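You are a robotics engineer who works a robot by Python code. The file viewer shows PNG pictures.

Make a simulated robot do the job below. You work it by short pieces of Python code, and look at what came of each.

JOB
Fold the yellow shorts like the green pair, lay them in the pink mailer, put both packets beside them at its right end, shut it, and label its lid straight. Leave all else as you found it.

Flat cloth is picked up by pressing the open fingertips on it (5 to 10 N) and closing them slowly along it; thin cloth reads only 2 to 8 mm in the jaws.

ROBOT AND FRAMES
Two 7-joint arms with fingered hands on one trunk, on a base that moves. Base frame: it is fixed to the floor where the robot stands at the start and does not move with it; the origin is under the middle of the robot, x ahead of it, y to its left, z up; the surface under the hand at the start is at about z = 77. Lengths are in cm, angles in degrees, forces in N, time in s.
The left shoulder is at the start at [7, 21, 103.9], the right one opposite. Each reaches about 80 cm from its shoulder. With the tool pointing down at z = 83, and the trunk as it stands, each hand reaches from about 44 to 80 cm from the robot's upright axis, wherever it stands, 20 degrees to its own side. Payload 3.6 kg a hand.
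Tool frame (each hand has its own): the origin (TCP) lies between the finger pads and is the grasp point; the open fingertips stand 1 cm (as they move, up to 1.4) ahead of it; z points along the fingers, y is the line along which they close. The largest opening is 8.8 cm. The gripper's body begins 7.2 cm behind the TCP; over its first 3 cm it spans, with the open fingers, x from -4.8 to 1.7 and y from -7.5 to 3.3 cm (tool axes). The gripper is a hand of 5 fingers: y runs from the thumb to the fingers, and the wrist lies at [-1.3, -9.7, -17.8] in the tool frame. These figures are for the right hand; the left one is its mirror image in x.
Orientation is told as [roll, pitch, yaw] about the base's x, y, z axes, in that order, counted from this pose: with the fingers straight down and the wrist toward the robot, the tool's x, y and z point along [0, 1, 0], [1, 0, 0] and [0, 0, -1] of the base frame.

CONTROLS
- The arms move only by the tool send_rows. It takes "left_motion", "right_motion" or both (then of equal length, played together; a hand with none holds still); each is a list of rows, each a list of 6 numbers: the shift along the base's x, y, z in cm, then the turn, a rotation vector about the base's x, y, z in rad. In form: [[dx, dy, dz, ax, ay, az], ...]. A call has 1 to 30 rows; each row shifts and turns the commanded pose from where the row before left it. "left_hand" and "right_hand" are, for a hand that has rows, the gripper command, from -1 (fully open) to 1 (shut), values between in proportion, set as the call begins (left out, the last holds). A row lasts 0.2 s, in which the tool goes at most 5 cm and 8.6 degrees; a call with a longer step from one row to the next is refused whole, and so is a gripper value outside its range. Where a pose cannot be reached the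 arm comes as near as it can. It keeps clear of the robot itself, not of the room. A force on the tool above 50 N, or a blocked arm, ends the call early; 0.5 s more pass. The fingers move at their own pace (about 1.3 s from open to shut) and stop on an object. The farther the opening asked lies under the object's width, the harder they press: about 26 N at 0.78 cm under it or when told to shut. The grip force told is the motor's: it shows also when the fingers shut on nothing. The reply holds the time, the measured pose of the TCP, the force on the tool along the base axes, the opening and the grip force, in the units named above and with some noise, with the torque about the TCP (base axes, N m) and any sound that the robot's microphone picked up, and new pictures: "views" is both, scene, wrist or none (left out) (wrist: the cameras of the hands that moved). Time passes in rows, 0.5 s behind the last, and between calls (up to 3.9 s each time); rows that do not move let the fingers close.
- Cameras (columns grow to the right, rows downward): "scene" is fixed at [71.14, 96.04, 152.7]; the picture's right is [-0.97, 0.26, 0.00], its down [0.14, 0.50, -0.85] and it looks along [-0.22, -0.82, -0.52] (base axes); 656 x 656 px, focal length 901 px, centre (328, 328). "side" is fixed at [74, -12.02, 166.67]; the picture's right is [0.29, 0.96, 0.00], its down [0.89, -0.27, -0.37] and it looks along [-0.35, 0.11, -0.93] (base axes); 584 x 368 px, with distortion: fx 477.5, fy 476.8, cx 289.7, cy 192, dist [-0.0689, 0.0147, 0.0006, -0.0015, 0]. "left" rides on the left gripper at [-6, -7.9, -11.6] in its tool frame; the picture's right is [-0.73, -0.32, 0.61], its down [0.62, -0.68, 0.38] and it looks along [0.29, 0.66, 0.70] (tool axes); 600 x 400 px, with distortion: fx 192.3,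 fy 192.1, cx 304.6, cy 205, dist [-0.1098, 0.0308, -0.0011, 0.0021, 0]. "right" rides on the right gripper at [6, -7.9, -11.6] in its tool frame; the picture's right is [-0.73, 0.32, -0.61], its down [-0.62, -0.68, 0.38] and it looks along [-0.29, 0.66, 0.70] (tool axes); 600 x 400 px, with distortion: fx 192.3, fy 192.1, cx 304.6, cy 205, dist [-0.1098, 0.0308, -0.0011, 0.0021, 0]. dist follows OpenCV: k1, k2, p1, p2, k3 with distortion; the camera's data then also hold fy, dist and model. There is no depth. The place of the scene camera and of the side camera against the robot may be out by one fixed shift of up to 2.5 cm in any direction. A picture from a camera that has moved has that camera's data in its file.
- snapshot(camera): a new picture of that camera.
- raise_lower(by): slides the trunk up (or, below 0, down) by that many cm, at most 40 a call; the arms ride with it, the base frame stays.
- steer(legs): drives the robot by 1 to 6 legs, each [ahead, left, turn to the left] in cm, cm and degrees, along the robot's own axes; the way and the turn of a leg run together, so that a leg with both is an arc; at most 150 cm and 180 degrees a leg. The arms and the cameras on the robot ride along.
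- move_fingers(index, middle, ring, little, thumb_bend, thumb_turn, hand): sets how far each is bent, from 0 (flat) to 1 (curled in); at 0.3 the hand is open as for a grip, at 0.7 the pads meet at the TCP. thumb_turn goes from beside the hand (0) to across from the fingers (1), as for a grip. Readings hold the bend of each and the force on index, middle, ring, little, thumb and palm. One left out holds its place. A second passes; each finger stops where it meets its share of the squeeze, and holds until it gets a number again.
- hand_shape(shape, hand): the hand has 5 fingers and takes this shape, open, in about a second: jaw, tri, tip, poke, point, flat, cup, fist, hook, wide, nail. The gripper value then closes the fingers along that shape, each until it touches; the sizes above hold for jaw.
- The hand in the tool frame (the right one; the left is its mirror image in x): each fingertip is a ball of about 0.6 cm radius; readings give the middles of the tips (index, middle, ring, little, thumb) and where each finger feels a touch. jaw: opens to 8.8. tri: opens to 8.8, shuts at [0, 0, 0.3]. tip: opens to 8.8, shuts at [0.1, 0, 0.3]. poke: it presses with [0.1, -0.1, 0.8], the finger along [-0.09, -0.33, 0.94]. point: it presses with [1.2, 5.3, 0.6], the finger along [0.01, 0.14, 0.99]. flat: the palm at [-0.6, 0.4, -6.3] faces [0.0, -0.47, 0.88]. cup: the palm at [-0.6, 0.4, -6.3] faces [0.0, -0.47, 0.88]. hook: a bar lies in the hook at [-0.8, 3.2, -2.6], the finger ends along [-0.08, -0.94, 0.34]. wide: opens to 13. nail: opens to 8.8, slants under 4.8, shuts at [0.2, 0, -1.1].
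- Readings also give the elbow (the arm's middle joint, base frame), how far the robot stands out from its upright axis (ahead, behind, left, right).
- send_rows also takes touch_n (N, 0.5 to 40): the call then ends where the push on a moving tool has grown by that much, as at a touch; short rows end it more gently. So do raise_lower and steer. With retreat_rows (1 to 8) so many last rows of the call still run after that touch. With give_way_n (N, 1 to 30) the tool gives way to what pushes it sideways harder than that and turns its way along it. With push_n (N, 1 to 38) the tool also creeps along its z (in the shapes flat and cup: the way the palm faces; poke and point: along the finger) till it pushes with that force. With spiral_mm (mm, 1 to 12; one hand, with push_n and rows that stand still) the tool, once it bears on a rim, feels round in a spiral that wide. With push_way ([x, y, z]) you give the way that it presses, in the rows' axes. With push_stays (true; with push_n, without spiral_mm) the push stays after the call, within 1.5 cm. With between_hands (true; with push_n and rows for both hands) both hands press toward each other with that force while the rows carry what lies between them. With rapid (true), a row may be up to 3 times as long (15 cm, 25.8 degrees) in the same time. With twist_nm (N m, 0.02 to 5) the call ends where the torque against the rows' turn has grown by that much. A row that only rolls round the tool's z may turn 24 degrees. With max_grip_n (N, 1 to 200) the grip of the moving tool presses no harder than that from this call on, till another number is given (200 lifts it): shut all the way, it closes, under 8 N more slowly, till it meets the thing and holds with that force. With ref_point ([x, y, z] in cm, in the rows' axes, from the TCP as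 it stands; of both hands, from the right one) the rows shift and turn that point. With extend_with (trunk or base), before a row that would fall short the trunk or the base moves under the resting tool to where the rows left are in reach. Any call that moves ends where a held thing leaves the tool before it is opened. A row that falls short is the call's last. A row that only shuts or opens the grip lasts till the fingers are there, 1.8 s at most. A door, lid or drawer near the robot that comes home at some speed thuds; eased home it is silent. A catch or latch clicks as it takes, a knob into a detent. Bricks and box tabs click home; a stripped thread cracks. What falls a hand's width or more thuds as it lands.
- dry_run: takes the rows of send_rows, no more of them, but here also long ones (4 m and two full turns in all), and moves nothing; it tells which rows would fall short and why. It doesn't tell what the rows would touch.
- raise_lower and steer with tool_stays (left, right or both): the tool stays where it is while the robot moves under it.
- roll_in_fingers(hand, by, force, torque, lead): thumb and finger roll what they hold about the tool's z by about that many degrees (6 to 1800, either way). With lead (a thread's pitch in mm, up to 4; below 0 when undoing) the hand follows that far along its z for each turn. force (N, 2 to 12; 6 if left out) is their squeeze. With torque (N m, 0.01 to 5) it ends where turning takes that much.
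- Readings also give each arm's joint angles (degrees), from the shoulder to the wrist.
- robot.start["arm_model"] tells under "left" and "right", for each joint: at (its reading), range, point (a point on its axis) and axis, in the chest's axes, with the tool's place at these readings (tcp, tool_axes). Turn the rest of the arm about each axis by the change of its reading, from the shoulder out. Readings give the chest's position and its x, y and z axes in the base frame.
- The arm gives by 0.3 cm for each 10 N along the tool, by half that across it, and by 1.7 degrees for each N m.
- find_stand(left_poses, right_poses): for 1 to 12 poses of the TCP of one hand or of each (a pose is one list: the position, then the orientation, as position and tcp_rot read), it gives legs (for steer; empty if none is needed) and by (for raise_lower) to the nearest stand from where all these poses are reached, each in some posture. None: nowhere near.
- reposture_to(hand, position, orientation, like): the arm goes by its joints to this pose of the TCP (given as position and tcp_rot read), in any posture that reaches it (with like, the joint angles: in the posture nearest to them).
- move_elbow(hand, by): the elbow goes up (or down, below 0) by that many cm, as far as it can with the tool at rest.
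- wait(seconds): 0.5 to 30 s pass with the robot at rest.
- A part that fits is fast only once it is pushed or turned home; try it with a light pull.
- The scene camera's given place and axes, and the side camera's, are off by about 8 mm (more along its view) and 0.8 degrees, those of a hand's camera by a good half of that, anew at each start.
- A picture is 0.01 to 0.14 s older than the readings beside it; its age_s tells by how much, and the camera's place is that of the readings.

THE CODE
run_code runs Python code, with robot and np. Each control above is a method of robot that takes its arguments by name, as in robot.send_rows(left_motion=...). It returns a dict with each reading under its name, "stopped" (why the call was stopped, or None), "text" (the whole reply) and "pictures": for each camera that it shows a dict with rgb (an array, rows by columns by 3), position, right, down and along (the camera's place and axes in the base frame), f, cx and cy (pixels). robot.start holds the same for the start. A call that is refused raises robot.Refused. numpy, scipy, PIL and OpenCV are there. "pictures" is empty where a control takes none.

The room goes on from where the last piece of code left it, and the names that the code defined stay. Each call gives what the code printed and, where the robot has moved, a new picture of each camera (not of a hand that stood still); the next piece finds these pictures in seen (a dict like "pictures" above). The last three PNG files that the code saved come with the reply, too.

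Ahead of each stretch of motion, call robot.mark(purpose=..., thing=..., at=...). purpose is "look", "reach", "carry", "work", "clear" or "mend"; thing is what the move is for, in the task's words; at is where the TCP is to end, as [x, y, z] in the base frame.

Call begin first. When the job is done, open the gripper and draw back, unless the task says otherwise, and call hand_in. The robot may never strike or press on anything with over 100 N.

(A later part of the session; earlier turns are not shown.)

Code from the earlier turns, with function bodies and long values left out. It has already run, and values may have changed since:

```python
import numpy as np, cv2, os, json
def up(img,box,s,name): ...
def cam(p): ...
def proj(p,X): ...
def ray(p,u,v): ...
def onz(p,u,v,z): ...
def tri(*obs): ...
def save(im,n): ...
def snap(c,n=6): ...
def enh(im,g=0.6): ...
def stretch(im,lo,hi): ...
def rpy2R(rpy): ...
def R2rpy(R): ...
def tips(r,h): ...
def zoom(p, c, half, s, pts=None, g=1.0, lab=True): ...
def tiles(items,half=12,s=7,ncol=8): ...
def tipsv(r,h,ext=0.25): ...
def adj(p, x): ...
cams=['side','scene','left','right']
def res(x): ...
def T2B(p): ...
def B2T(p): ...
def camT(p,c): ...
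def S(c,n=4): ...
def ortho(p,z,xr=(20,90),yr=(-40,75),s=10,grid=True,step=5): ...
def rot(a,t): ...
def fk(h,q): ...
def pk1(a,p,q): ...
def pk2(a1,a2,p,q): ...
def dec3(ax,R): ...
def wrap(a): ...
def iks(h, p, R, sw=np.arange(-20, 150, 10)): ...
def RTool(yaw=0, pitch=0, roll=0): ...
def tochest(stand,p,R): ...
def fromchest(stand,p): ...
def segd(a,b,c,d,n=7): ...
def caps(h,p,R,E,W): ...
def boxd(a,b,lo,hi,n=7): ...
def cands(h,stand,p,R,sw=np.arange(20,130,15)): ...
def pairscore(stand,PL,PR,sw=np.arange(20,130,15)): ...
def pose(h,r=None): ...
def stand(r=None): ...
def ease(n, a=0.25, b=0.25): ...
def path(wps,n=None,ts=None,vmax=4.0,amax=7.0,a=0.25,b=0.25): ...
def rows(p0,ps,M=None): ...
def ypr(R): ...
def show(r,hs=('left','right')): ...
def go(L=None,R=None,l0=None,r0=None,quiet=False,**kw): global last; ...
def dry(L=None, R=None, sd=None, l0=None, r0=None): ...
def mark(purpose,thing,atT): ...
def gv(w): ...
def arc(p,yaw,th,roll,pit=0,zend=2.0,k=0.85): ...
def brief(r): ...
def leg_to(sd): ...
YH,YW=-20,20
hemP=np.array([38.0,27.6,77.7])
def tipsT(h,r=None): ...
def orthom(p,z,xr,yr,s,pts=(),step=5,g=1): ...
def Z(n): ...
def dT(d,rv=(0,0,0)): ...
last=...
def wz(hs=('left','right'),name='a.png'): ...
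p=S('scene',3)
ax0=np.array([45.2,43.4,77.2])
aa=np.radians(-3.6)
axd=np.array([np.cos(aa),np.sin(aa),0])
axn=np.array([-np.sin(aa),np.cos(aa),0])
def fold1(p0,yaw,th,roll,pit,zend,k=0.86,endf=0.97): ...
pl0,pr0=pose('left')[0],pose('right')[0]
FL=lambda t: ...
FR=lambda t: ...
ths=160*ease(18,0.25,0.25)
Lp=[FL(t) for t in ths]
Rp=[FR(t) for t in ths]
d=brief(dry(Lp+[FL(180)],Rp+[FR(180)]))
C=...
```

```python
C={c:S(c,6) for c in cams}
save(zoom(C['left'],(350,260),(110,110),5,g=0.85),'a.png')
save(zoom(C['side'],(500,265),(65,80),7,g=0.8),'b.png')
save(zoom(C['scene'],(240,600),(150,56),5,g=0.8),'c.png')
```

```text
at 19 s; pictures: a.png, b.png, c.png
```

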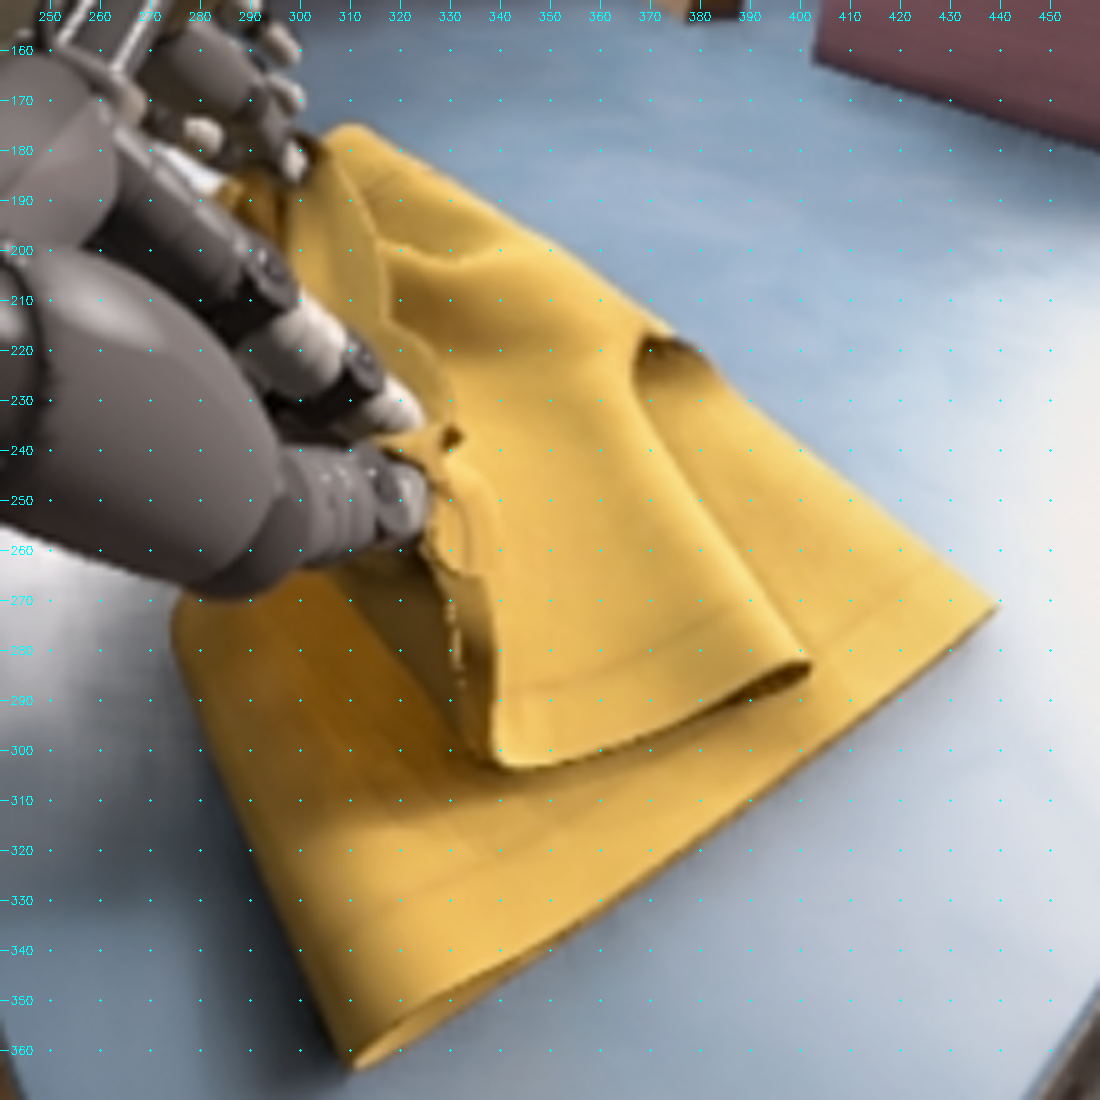

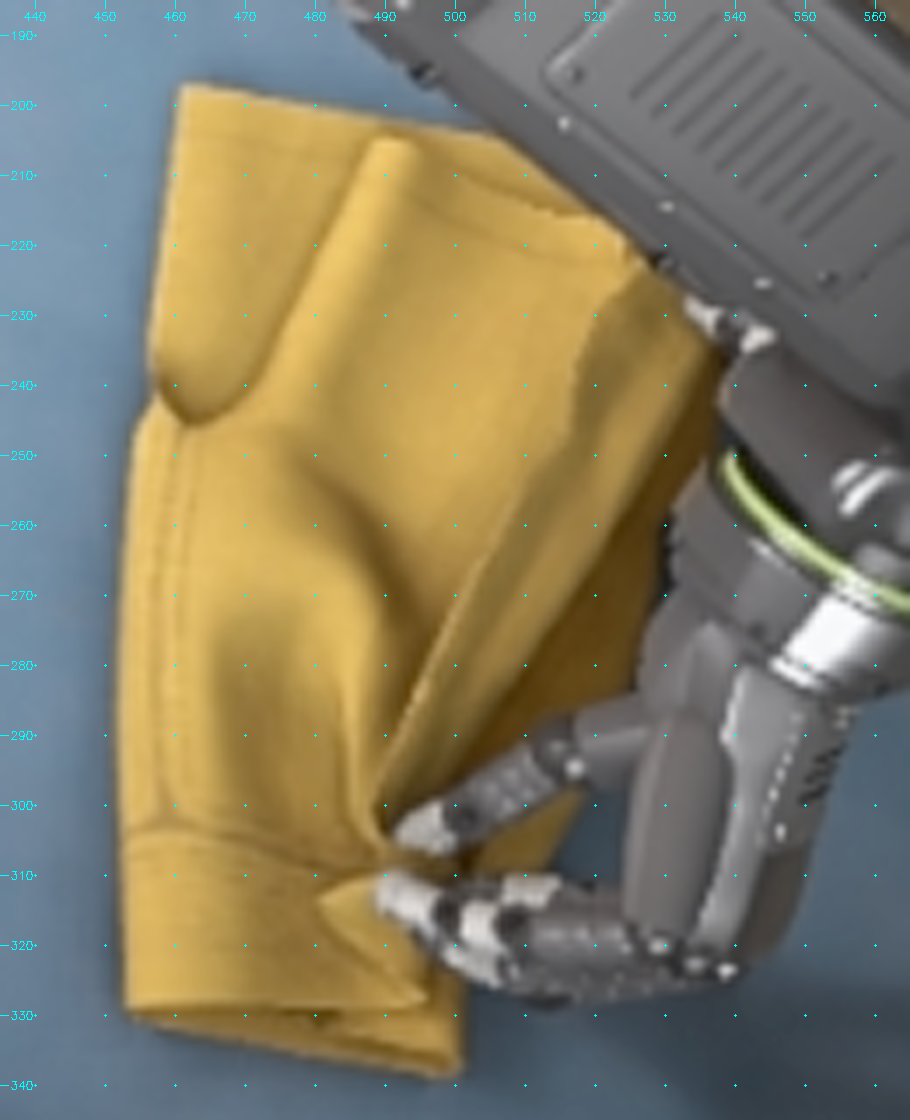

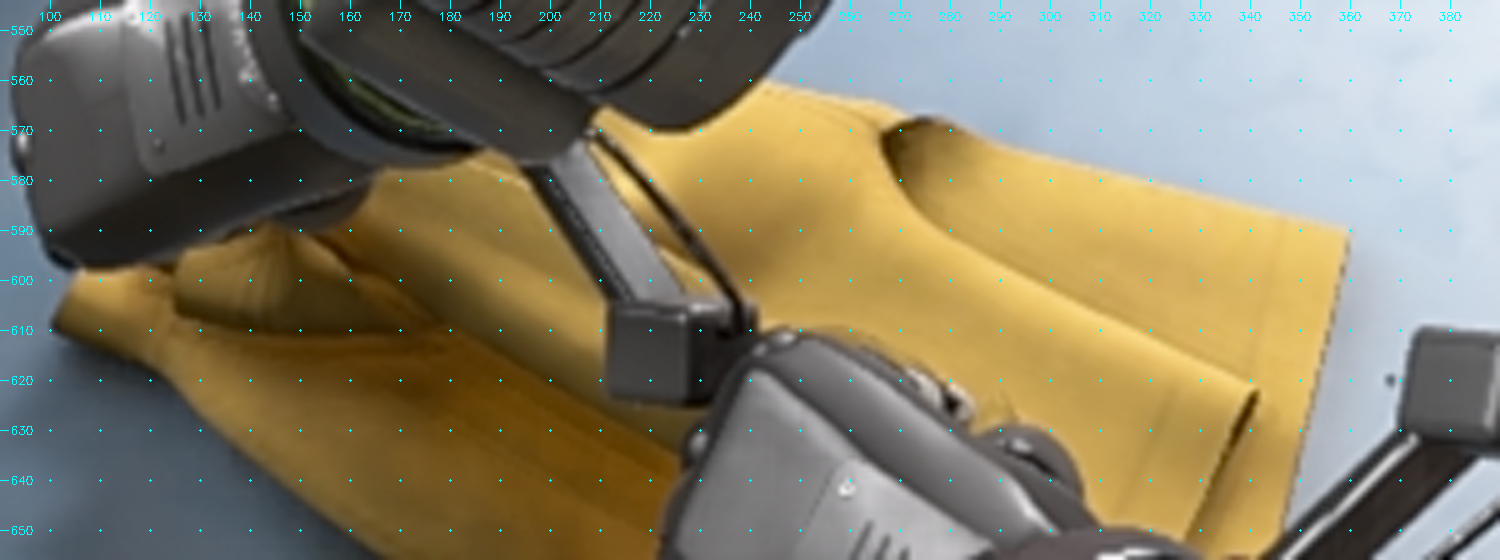

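```python
def handpts(h,p,R,w=0):
    sg=1 if h=='right' else -1; o=w/2
    P=[]
    for x,dz in ((0.7,0),(-0.9,0),(-2.4,0),(-3.8,-0.8)):
        for y,z,r in ((0.6+o,0.3,.7),(2.0+o*.8,-1.5,.8),(2.9+o*.55,-3.6,.9),(2.5+o*.3,-5.5,.9),(2.2,-7.5,1.0)): P.append((x*sg,y,z+dz*(z>-6),r))
    for y,z,r in ((-0.7-o,0.3,.7),(-2.2-o*.8,-1.6,.9),(-3.3-o*.5,-4,1.1),(-4.0-o*.2,-7,1.8)): P.append((0,y,z,r))
    for x in (0,-1.5,-3):
        for y,z,r in ((0.5,-8.8,1.8),(-2,-10,2.2),(-4,-11.3,2.4)): P.append((x*sg,y,z,r))
    P+=[(-1.3*sg,-6.0,-12.9,3.9),(-1.3*sg,-9.7,-17.8,4.8),(6.3*sg,-8.5,-12.3,2.3),(3.5*sg,-7.6,-12.8,1.0)]
    P=np.array(P); return p+P[:,:3]@R.T,P[:,3]
def hh(a,b,wl=0,wr=0):
    A,ra=handpts('left',*a,wl); B,rb=handpts('right',*b,wr)
    return round(float((np.linalg.norm(A[:,None]-B[None],axis=2)-ra[:,None]-rb[None]).min()),1)
def lowest(h,a,w=0):
    A,r=handpts(h,*a,w); return round(float((A[:,2]-r).min()),1)
print('now',hh(pose('left'),pose('right')))
a1=(np.array([40.3,51.8,87.6]),RTool(-8,12,-55)); b1=(np.array([56.9,47.8,83.2]),RTool(12,0,-38))
a2=(np.array([40.3,56,83]),RTool(-5,12,-72)); b2=(np.array([56.9,49.3,81.3]),RTool(10,0,-45))
Lp=path([pose('left'),(np.array([40.9,56.2,86]),RTool(-14,7,-50)),a1],n=8); Rp=path([pose('right'),(np.array([57.3,50.2,82.2]),RTool(15,2,-39)),b1],n=8)
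print([hh(a,b) for a,b in zip(Lp,Rp)],hh(a2,b2),[round(np.linalg.norm(a[0]-b[0]),1) for a,b in zip(Lp,Rp)],lowest('left',a2),lowest('right',b2))
d=brief(dry(Lp+[a2],Rp+[b2])); print(d)
if 'every row' in d:
    mark('mend','yellow shorts',a1[0])
    r=go(Lp,Rp)
    C={c:S(c,4) for c in cams}
    save(zoom(C['left'],(350,260),(130,110),4,g=0.85),'a.png')
    save(np.hstack([orthom(C['side'],77.3,(28,68),(25,70),16),orthom(C['scene'],77.3,(28,68),(25,70),16)]),'b.png')
```

```text
now -1.1
[-1.1, -0.8, -0.2, 0.3, 0.9, 1.4, 1.9, 2.1] 2.4 [np.float64(17.6), np.float64(17.7), np.float64(17.8), np.float64(17.8), np.float64(17.9), np.float64(17.8), np.float64(17.7), np.float64(17.6)] 78.9 79.8
every row is in reach
t 22.3 stopped: None | stand [ -2.9  44.2   9.2 118.4] | sound None
  left p [40.21 51.45 87.9 ] ypr [  5.   13.  -56.3] F [ 1.4 -0.  -0.3] w 0.0 g 6.4 ff [0.1, 0.0, 0.0, 0.0, 0.0, 0.0] 
     q [7.6, 35.2, -40.2, 117.8, 32.2, -25.3, 57.5] elb [ 3. 83. 93.]
  right p [56.94 47.44 83.18] ypr [  9.8  -7.1 -37.7] F [-0.8  0.4  0.8] w 0.03 g 15.2 ff [0.0, 0.0, 0.0, 0.0, 0.0, 0.0] 
     q [81.5, -0.4, -116.8, 61.7, -129.0, 81.1, -118.1] elb [ 37.  32. 112.]
  + left joints allow a turn about the tool's z of [230.0, -100.0]
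  + right joints allow a turn about the tool's z of [20.0, -40.0]
at 22 s; pictures: scene, right, left, side, a.png, b.png
```

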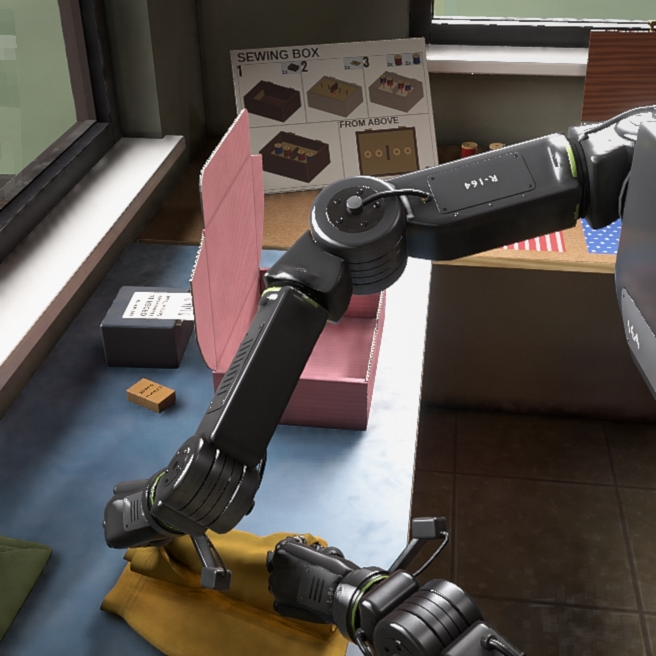

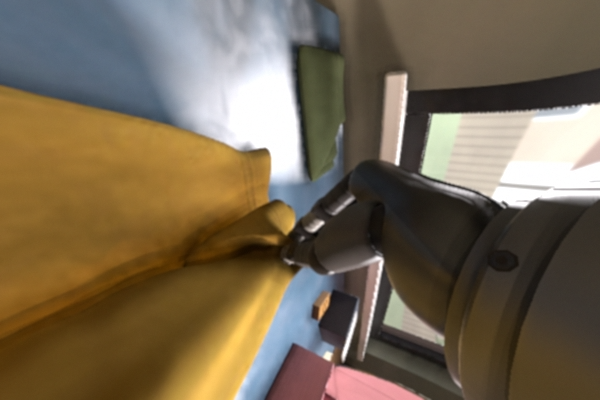

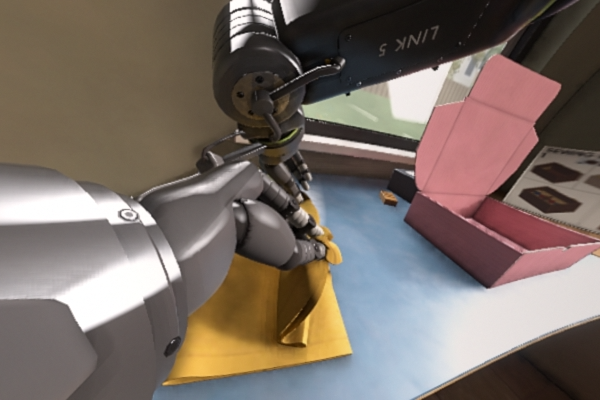

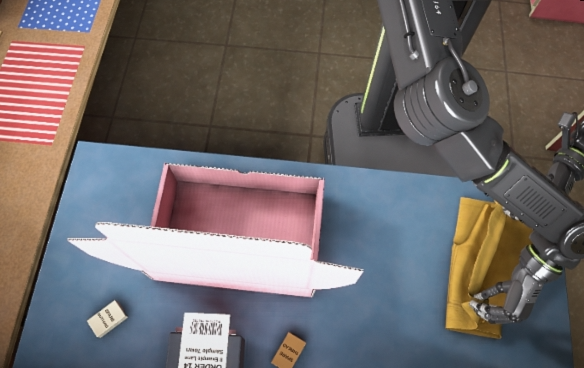

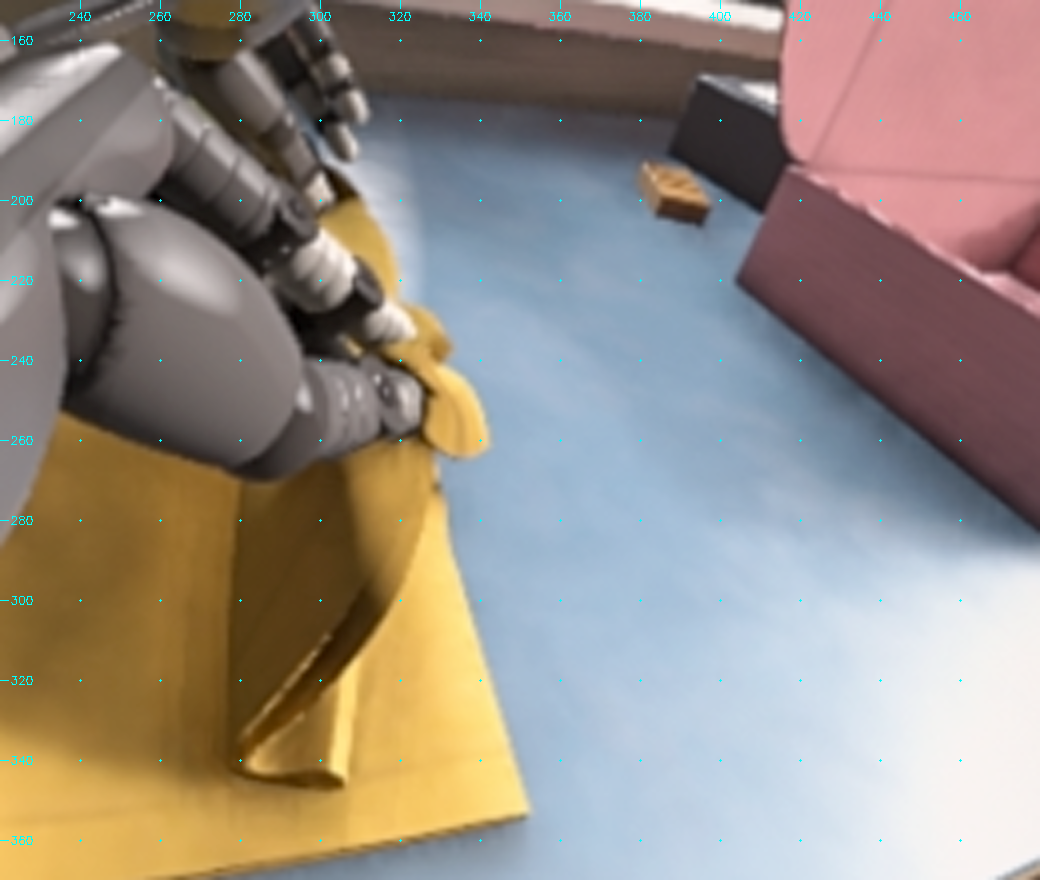

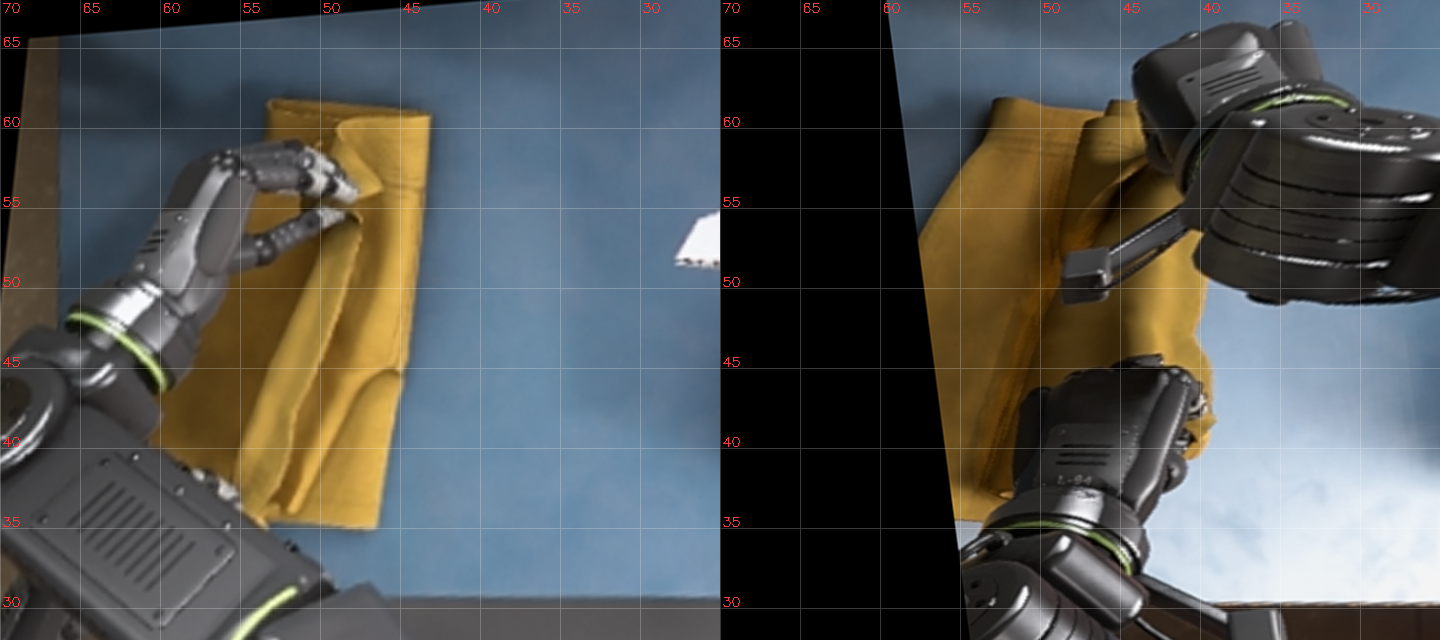

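```python
a1=(np.array([40.4,45.6,90.4]),RTool(-10,10,-48)); b1=(np.array([56.8,44.0,84.9]),RTool(13,3,-28))
Lp=path([pose('left'),(np.array([40.4,49.2,90.0]),RTool(-9,11,-52)),a1],n=7); Rp=path([pose('right'),(np.array([56.9,46,84.5]),RTool(12,1,-33)),b1],n=7)
print([hh(a,b) for a,b in zip(Lp,Rp)],[round(float(np.linalg.norm(a[0]-b[0])),1) for a,b in zip(Lp,Rp)])
d=brief(dry(Lp,Rp)); print(d)
if 'every row' in d:
    mark('mend','yellow shorts',a1[0])
    r=go(Lp,Rp)
    C={c:S(c,4) for c in cams}
    save(zoom(C['left'],(320,290),(130,110),4,g=0.85),'a.png')
    save(np.hstack([orthom(C['side'],77.3,(28,68),(25,70),16),orthom(C['left'],77.3,(28,68),(25,70),16)]),'b.png')
```

```text
[1.9, 1.7, 1.5, 1.5, 1.4, 1.2, 1.1] [17.8, 17.8, 17.7, 17.6, 17.5, 17.4, 17.4]
every row is in reach
t 24.2 stopped: None | stand [ -2.7  44.1   9.2 118.2] | sound None
  left p [40.18 45.69 90.11] ypr [  1.1  14.2 -49.3] F [0.6 0.7 0.8] w 0.0 g 7.4 ff [0.0, 0.0, 0.0, 0.0, 0.0, 0.1] 
     q [11.1, 24.7, -42.8, 121.4, 21.5, -41.3, 57.7] elb [ 6. 78. 91.]
  right p [56.7  44.04 85.19] ypr [ 12.4  -3.6 -27.6] F [-0.6  0.3  0. ] w 0.03 g 14.8 ff [0.1, 0.0, 0.0, 0.1, 0.0, 0.0] 
     q [89.3, 12.8, -119.8, 81.4, -129.9, 73.3, -107.5] elb [ 38.  25. 116.]
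  + left joints allow a turn about the tool's z of [170.0, -40.0]
  + right joints allow a turn about the tool's z of [40.0, -40.0]
at 24 s; pictures: scene, right, left, side, a.png, b.png
```

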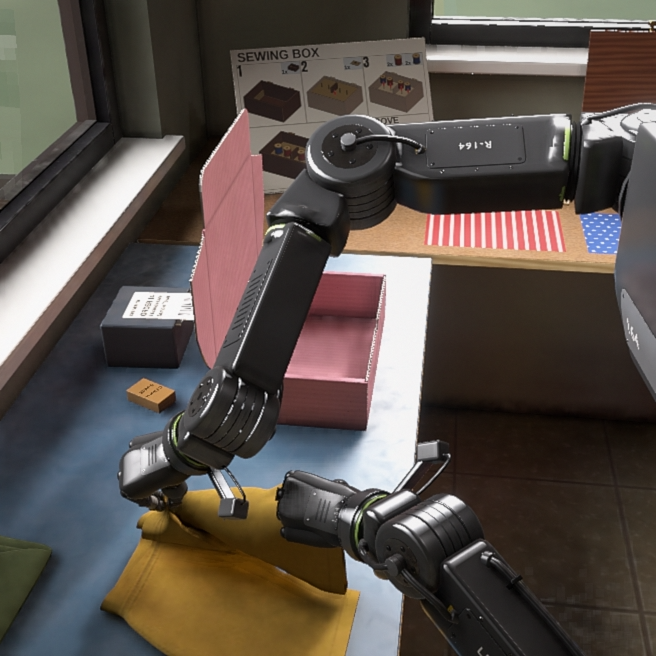

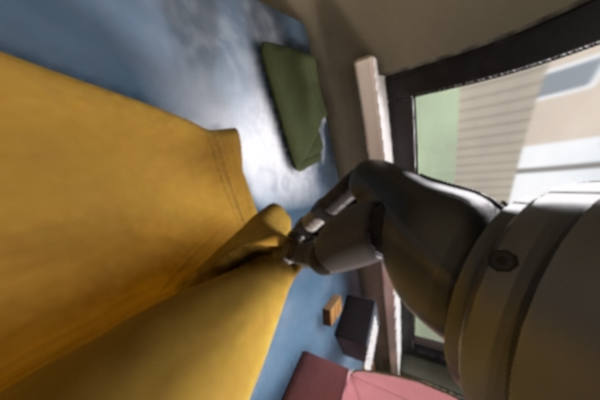

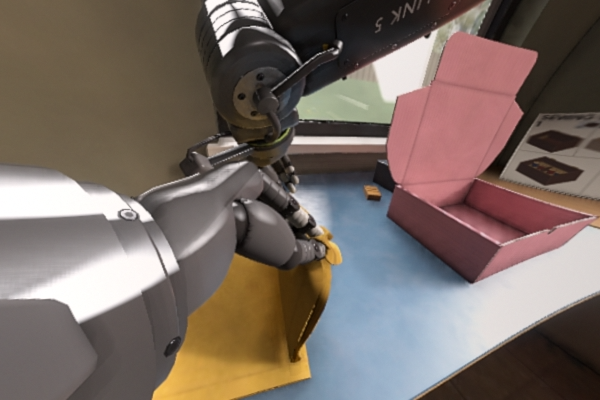

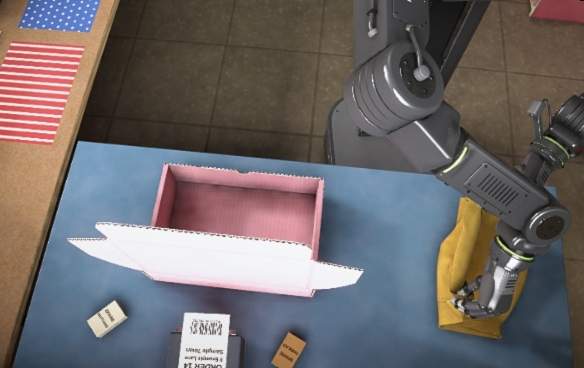

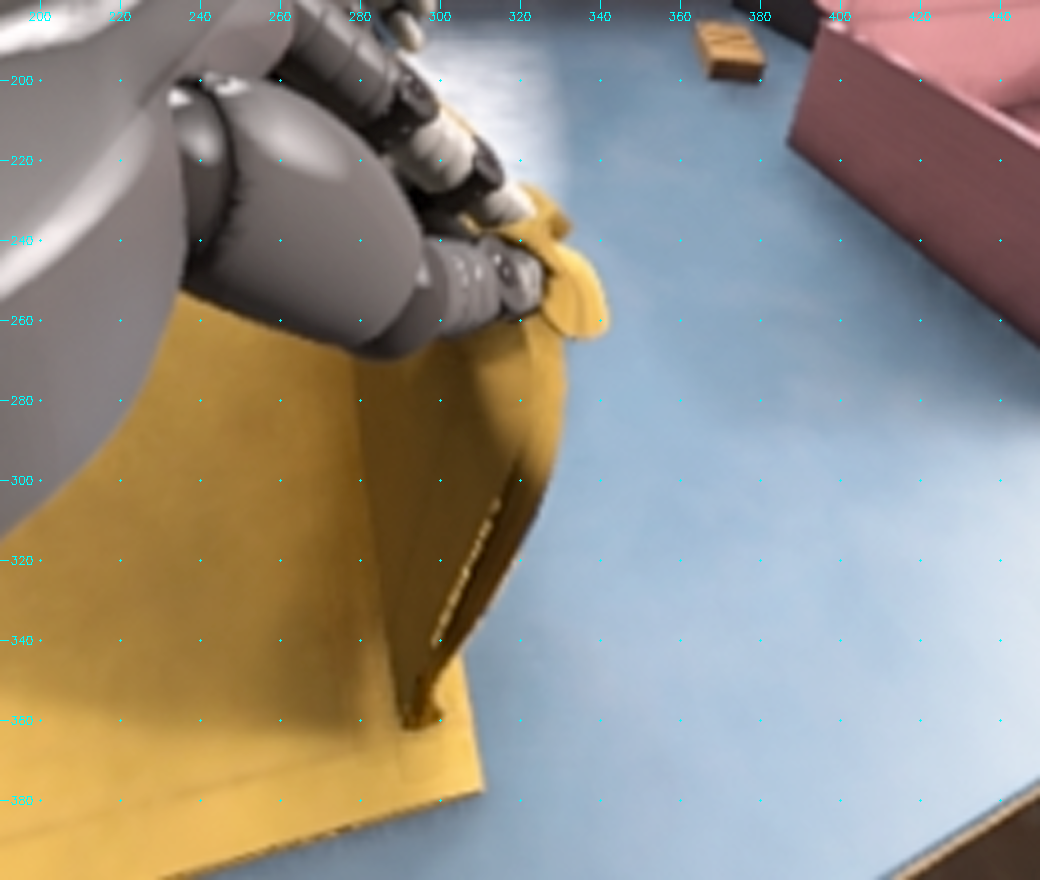

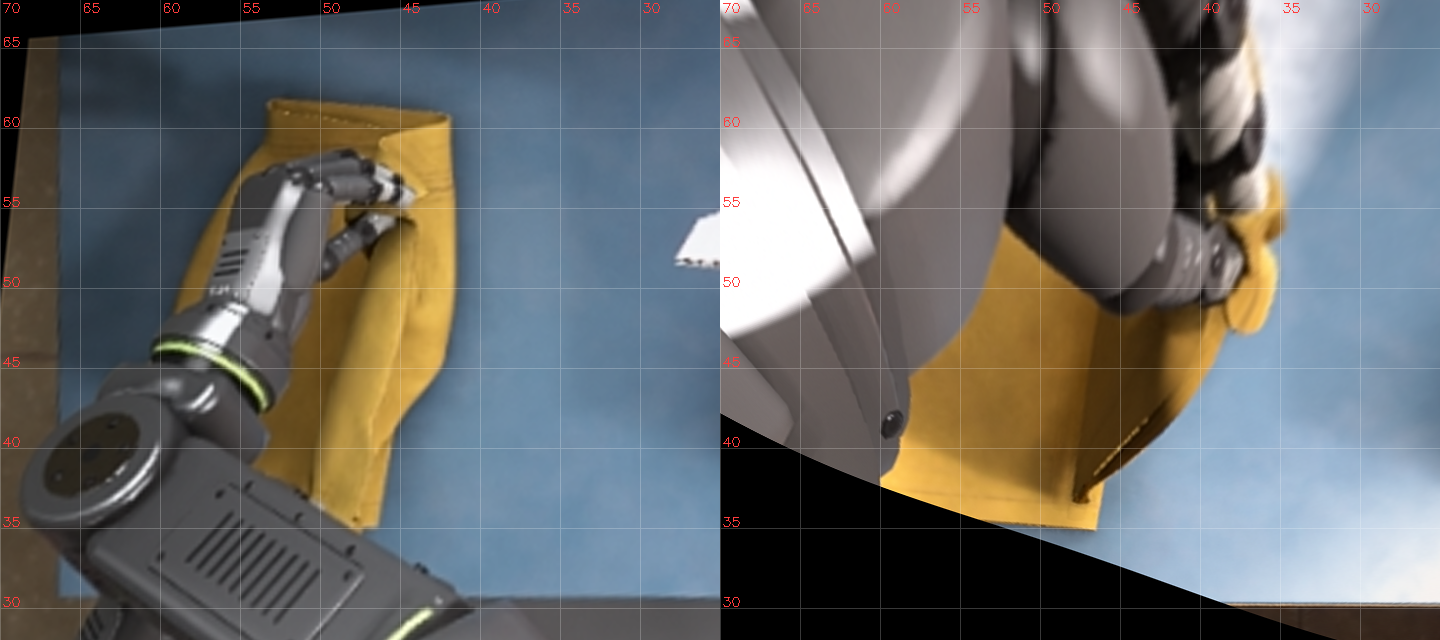

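```python
a2=(np.array([39.9,55.0,81.8]),RTool(-5,12,-72)); b2=(np.array([56.8,49.4,80.8]),RTool(11,1,-44))
Lp=path([pose('left'),(np.array([40.1,50.0,86.2]),RTool(-7,11,-60)),a2],n=11,ts=[0,.47,1]); Rp=path([pose('right'),(np.array([56.9,46.6,83.2]),RTool(12,2,-36)),b2],n=11,ts=[0,.47,1])
print([hh(a,b) for a,b in zip(Lp,Rp)],[round(float(np.linalg.norm(a[0]-b[0])),1) for a,b in zip(Lp,Rp)],lowest('left',a2),lowest('right',b2))
d=brief(dry(Lp,Rp)); print(d)
if 'every row' in d:
    mark('work','yellow shorts',a2[0])
    r=go(Lp,Rp)
    C={c:S(c,4) for c in cams}
    save(zoom(C['left'],(340,270),(130,110),4,g=0.85),'a.png')
    save(np.hstack([orthom(C['side'],77.3,(28,68),(25,70),16),orthom(C['left'],77.3,(28,68),(25,70),16)]),'b.png')
```

```text
[1.6, 1.8, 2.2, 2.5, 2.6, 2.7, 2.8, 2.9, 3.0, 3.0, 3.0] [17.3, 17.3, 17.3, 17.4, 17.4, 17.4, 17.5, 17.6, 17.7, 17.8, 17.8] 77.7 79.3
every row is in reach
t 27.2 stopped: None | stand [ -2.7  44.2   9.2 118.5] | sound None
  left p [39.98 55.02 81.71] ypr [ 10.2   8.5 -73.5] F [ 1.2  0.2 -0.1] w 0.0 g 7.9 ff [0.1, 0.0, 0.0, 0.0, 0.0, 0.0] 
     q [18.5, 44.5, -63.3, 98.8, 48.0, 12.4, 63.6] elb [ 6. 87. 97.]
  right p [56.97 49.51 80.72] ypr [  9.   -6.8 -43.4] F [-2.5 -0.8 -1.1] w 0.03 g 15.3 ff [0.1, 0.1, 0.1, 0.0, 0.0, 0.1] 
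     q [74.3, -10.6, -117.9, 43.6, -131.8, 80.6, -124.1] elb [ 34.  37. 109.]
  + left joints allow a turn about the tool's z of [90.0, -190.0]
  + right joints allow a turn about the tool's z of [10.0, -40.0]
at 27 s; pictures: scene, right, left, side, a.png, b.png
```

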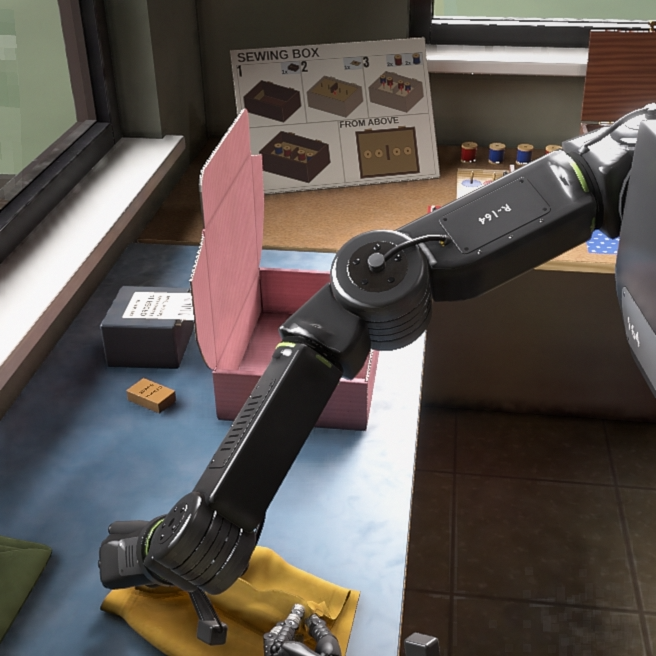

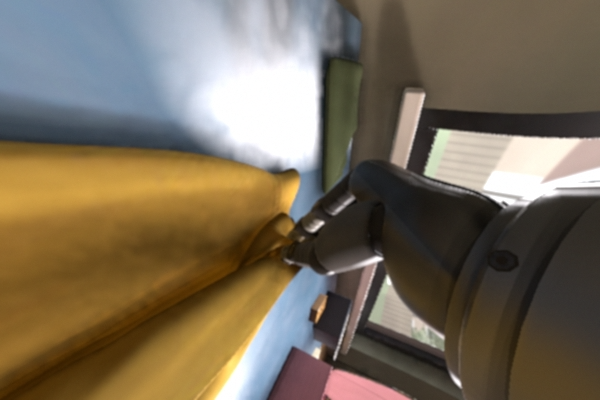

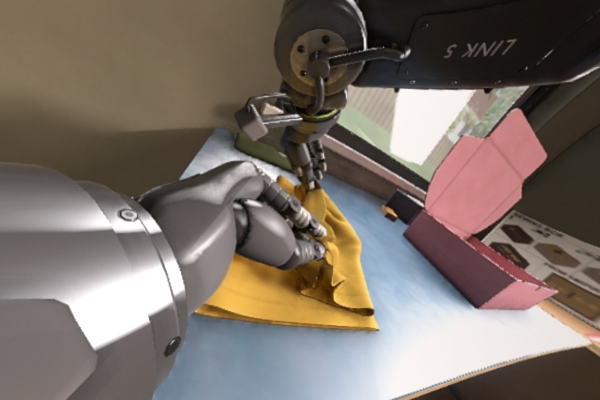

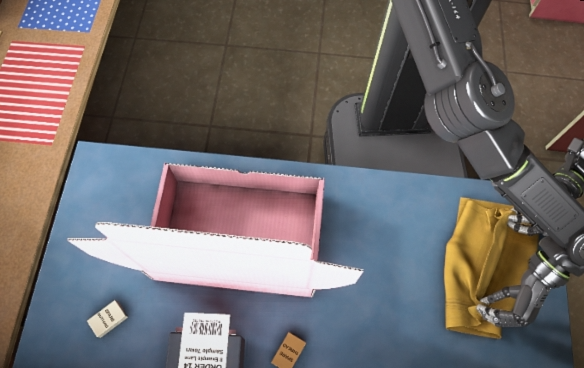

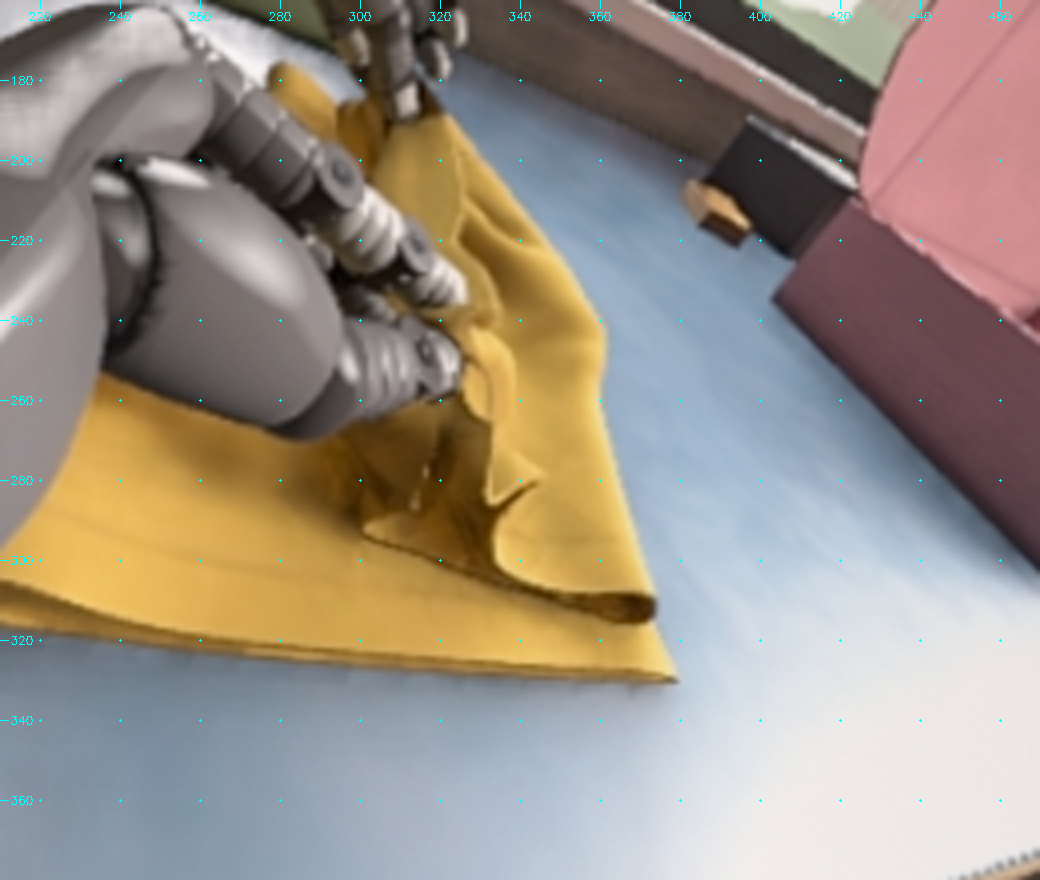

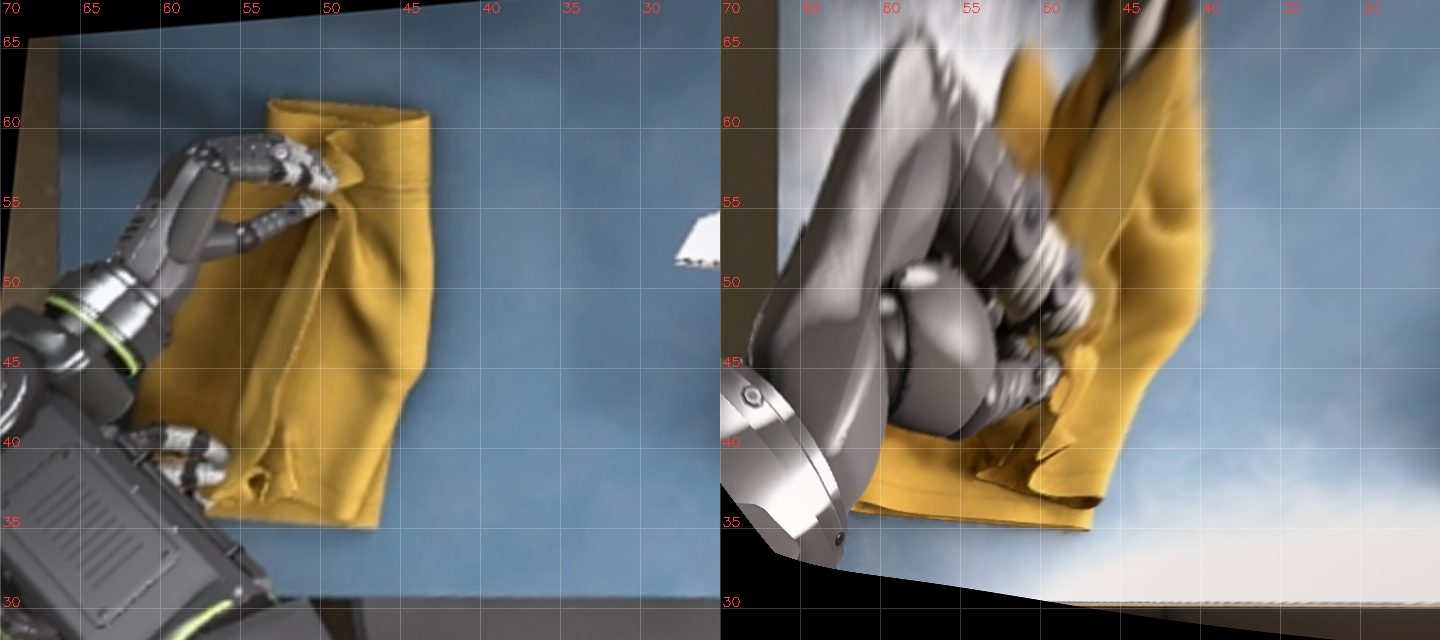

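```python
b3=(np.array([58.5,52.5,83.0]),RTool(12,2,-28)); a3=(np.array([39.3,57.6,81.6]),RTool(-2,12,-74))
Rp=[pose('right')]*2+path([pose('right'),b3],n=6); Lp=[pose('left')]*3+path([pose('left'),a3],n=5)
print([hh(a,b,0,3.5) for a,b in zip(Lp,Rp)],lowest('left',a3))
d=brief(dry(Lp,Rp)); print(d)
if 'every row' in d:
    mark('work','yellow shorts',a3[0])
    r=go(Lp,Rp,right_hand=gv(3.5))
    C={c:S(c,4) for c in cams}
    save(zoom(C['left'],(340,270),(130,110),4,g=0.85),'a.png')
    save(np.hstack([orthom(C['side'],77.3,(28,68),(25,70),16),orthom(C['scene'],77.3,(28,68),(25,70),16)]),'b.png')
```

```text
[3.0, 3.0, 3.4, 4.2, 5.1, 6.1, 7.1, 7.6] 77.4
every row is in reach
t 29.9 stopped: None | stand [ -2.9  44.3   9.2 118.7] | sound None
  left p [39.34 57.41 81.59] ypr [ 10.7   5.1 -74.7] F [ 0.6  0.1 -0.1] w 0.0 g 6.2 ff [0.0, 0.0, 0.0, 0.1, 0.0, 0.0] 
     q [21.0, 49.3, -67.6, 99.0, 48.6, 15.7, 69.8] elb [ 6. 88. 98.]
  right p [58.35 52.53 82.93] ypr [ 11.2  -3.7 -27.3] F [ 0.4 -0.  -0.4] w 3.56 g 0.1 ff [0.0, 0.0, 0.1, 0.0, 0.0, 0.1] 
     q [74.8, -2.5, -103.6, 53.7, -138.3, 75.9, -120.2] elb [ 35.  33. 110.]
  + left joints allow a turn about the tool's z of [80.0, -170.0]
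  + right joints allow a turn about the tool's z of [30.0, -40.0]
at 30 s; pictures: scene, right, left, side, a.png, b.png
```

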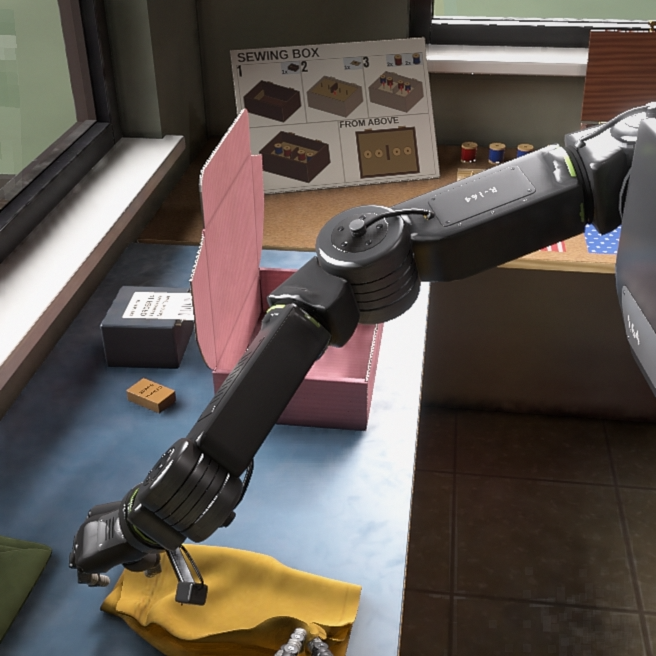

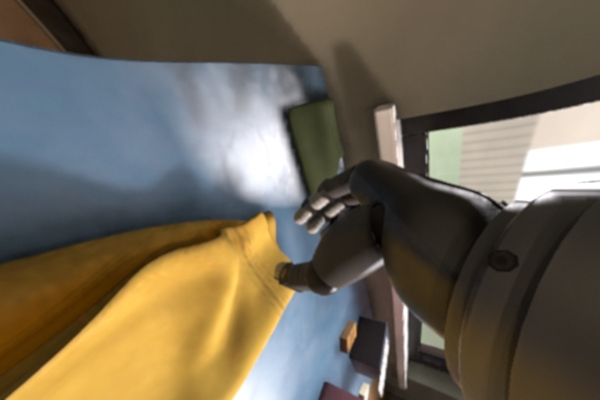

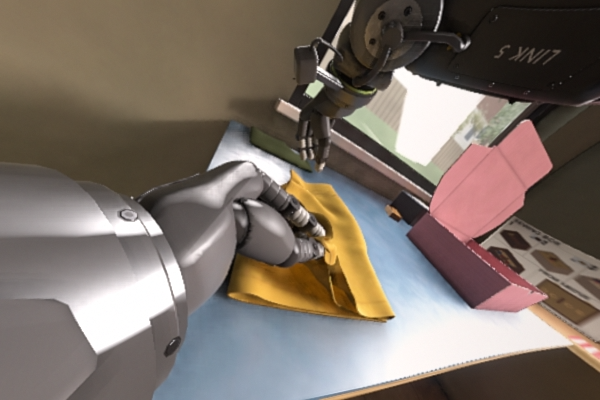

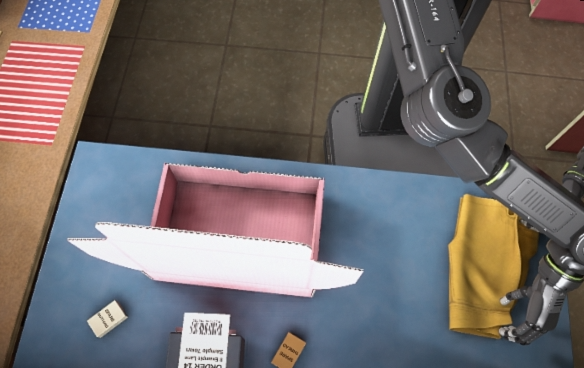

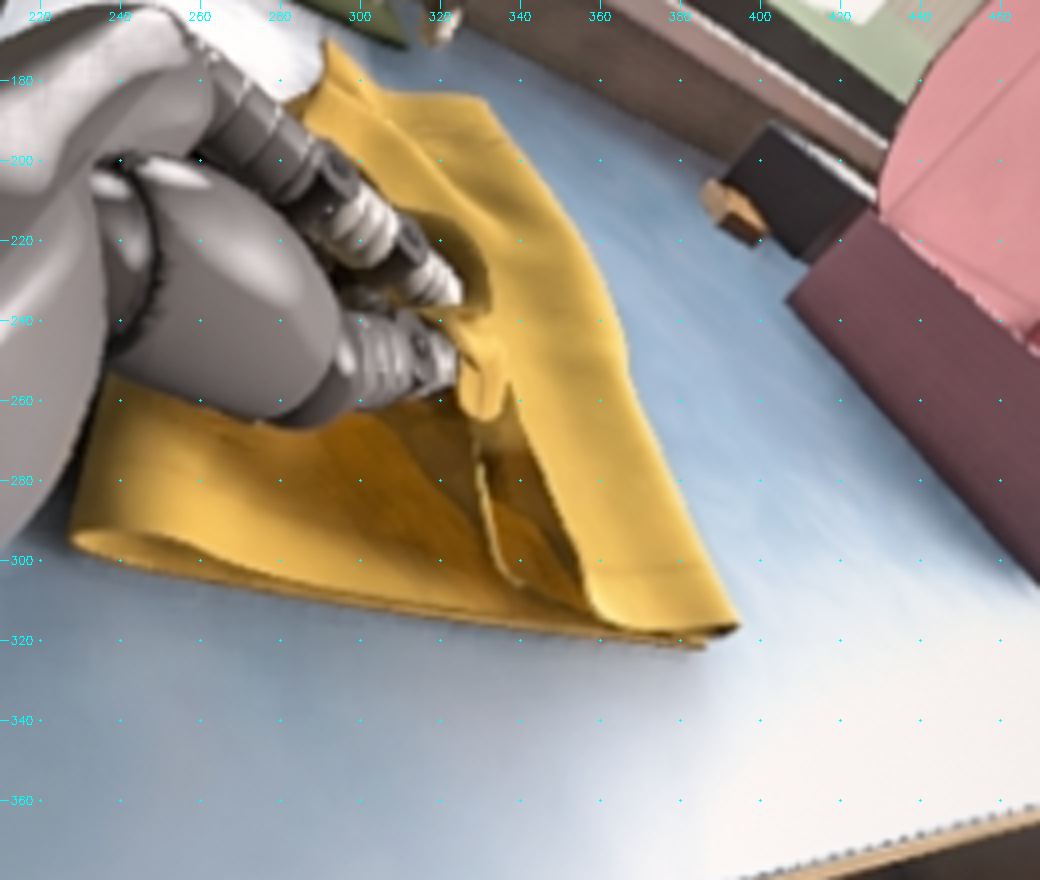

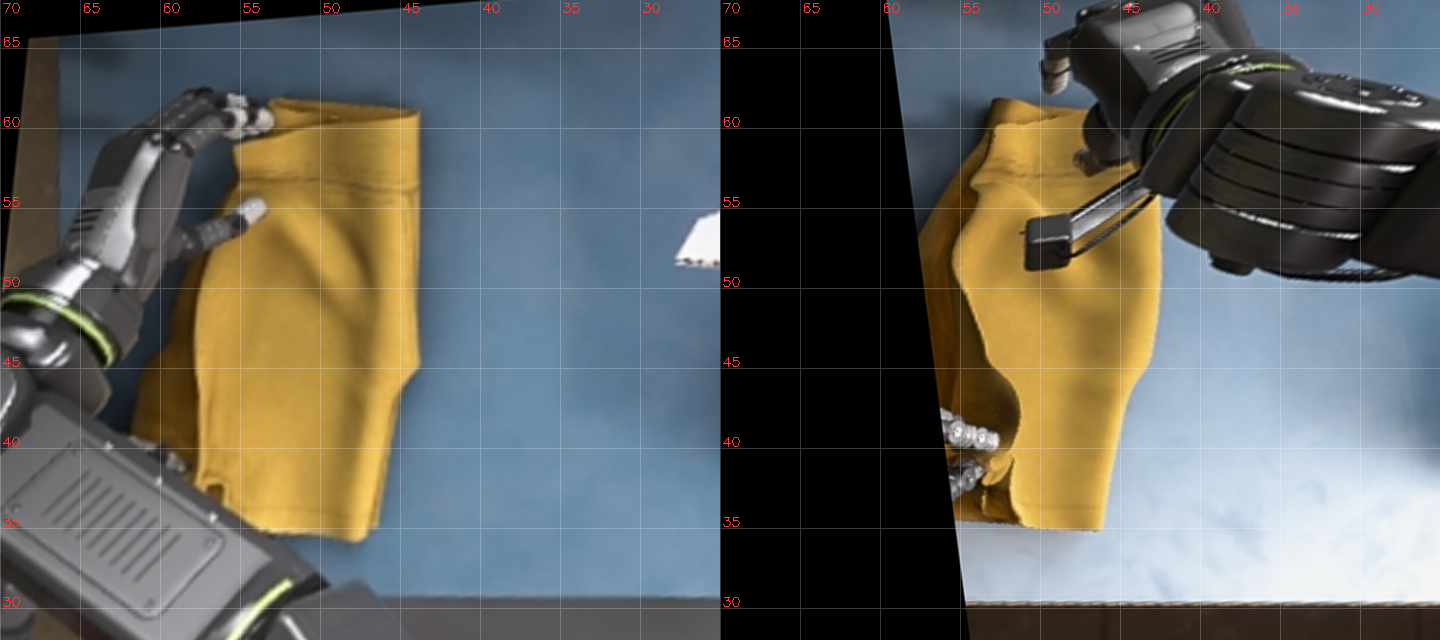

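```python
a4=(np.array([39.0,67,88]),RTool(-5,8,-45)); b4=(np.array([61.0,49.0,84.0]),RTool(4,0,0))
Lp=[pose('left')]*2+path([pose('left'),(np.array([38.9,62,83]),RTool(-3,11,-66)),a4],n=8); Rp=[pose('right')]*2+path([pose('right'),b4],n=8)
print([hh(a,b,3.5,3.5) for a,b in zip(Lp,Rp)])
d=brief(dry(Lp,Rp)); print(d)
if 'every row' in d:
    mark('clear','yellow shorts',a4[0])
    r=go(Lp,Rp,left_hand=gv(3.5))
    C={c:S(c,4) for c in cams}
    save(np.hstack([orthom(C['left'],77.5,(28,68),(36,70),20),orthom(C['right'],77.5,(28,68),(36,70),20)]),'a.png')
    save(np.hstack([orthom(C['side'],77.5,(28,68),(36,70),20),orthom(C['scene'],77.5,(28,68),(36,70),20)]),'b.png')
```

```text
[6.8, 6.8, 6.9, 7.8, 9.1, 10.4, 11.8, 13.2, 14.2, 14.4]
every row is in reach
t 34.0 stopped: None | stand [ -2.8  44.4   9.2 118.3] | sound None
  left p [39.06 66.96 88.06] ypr [  2.3   9.1 -45.5] F [ 0.1 -0.5  0. ] w 3.38 g 0.1 ff [0.0, 0.0, 0.0, 0.1, 0.1, 0.1] 
     q [42.1, 71.4, -75.6, 117.1, 45.1, -7.1, 69.6] elb [  5.  95. 110.]
  right p [61.13 48.95 83.83] ypr [4.1 0.1 0.1] F [-0.3  0.7 -0.8] w 3.56 g 0.0 ff [0.0, 0.1, 0.1, 0.0, 0.1, 0.1] 
     q [75.5, 17.3, -98.1, 70.8, -137.1, 59.6, -103.6] elb [ 37.  23. 110.]
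  + left joints allow a turn about the tool's z of [130.0, -190.0]
  + right joints allow a turn about the tool's z of [60.0, -40.0]
at 34 s; pictures: scene, right, left, side, a.png, b.png
```

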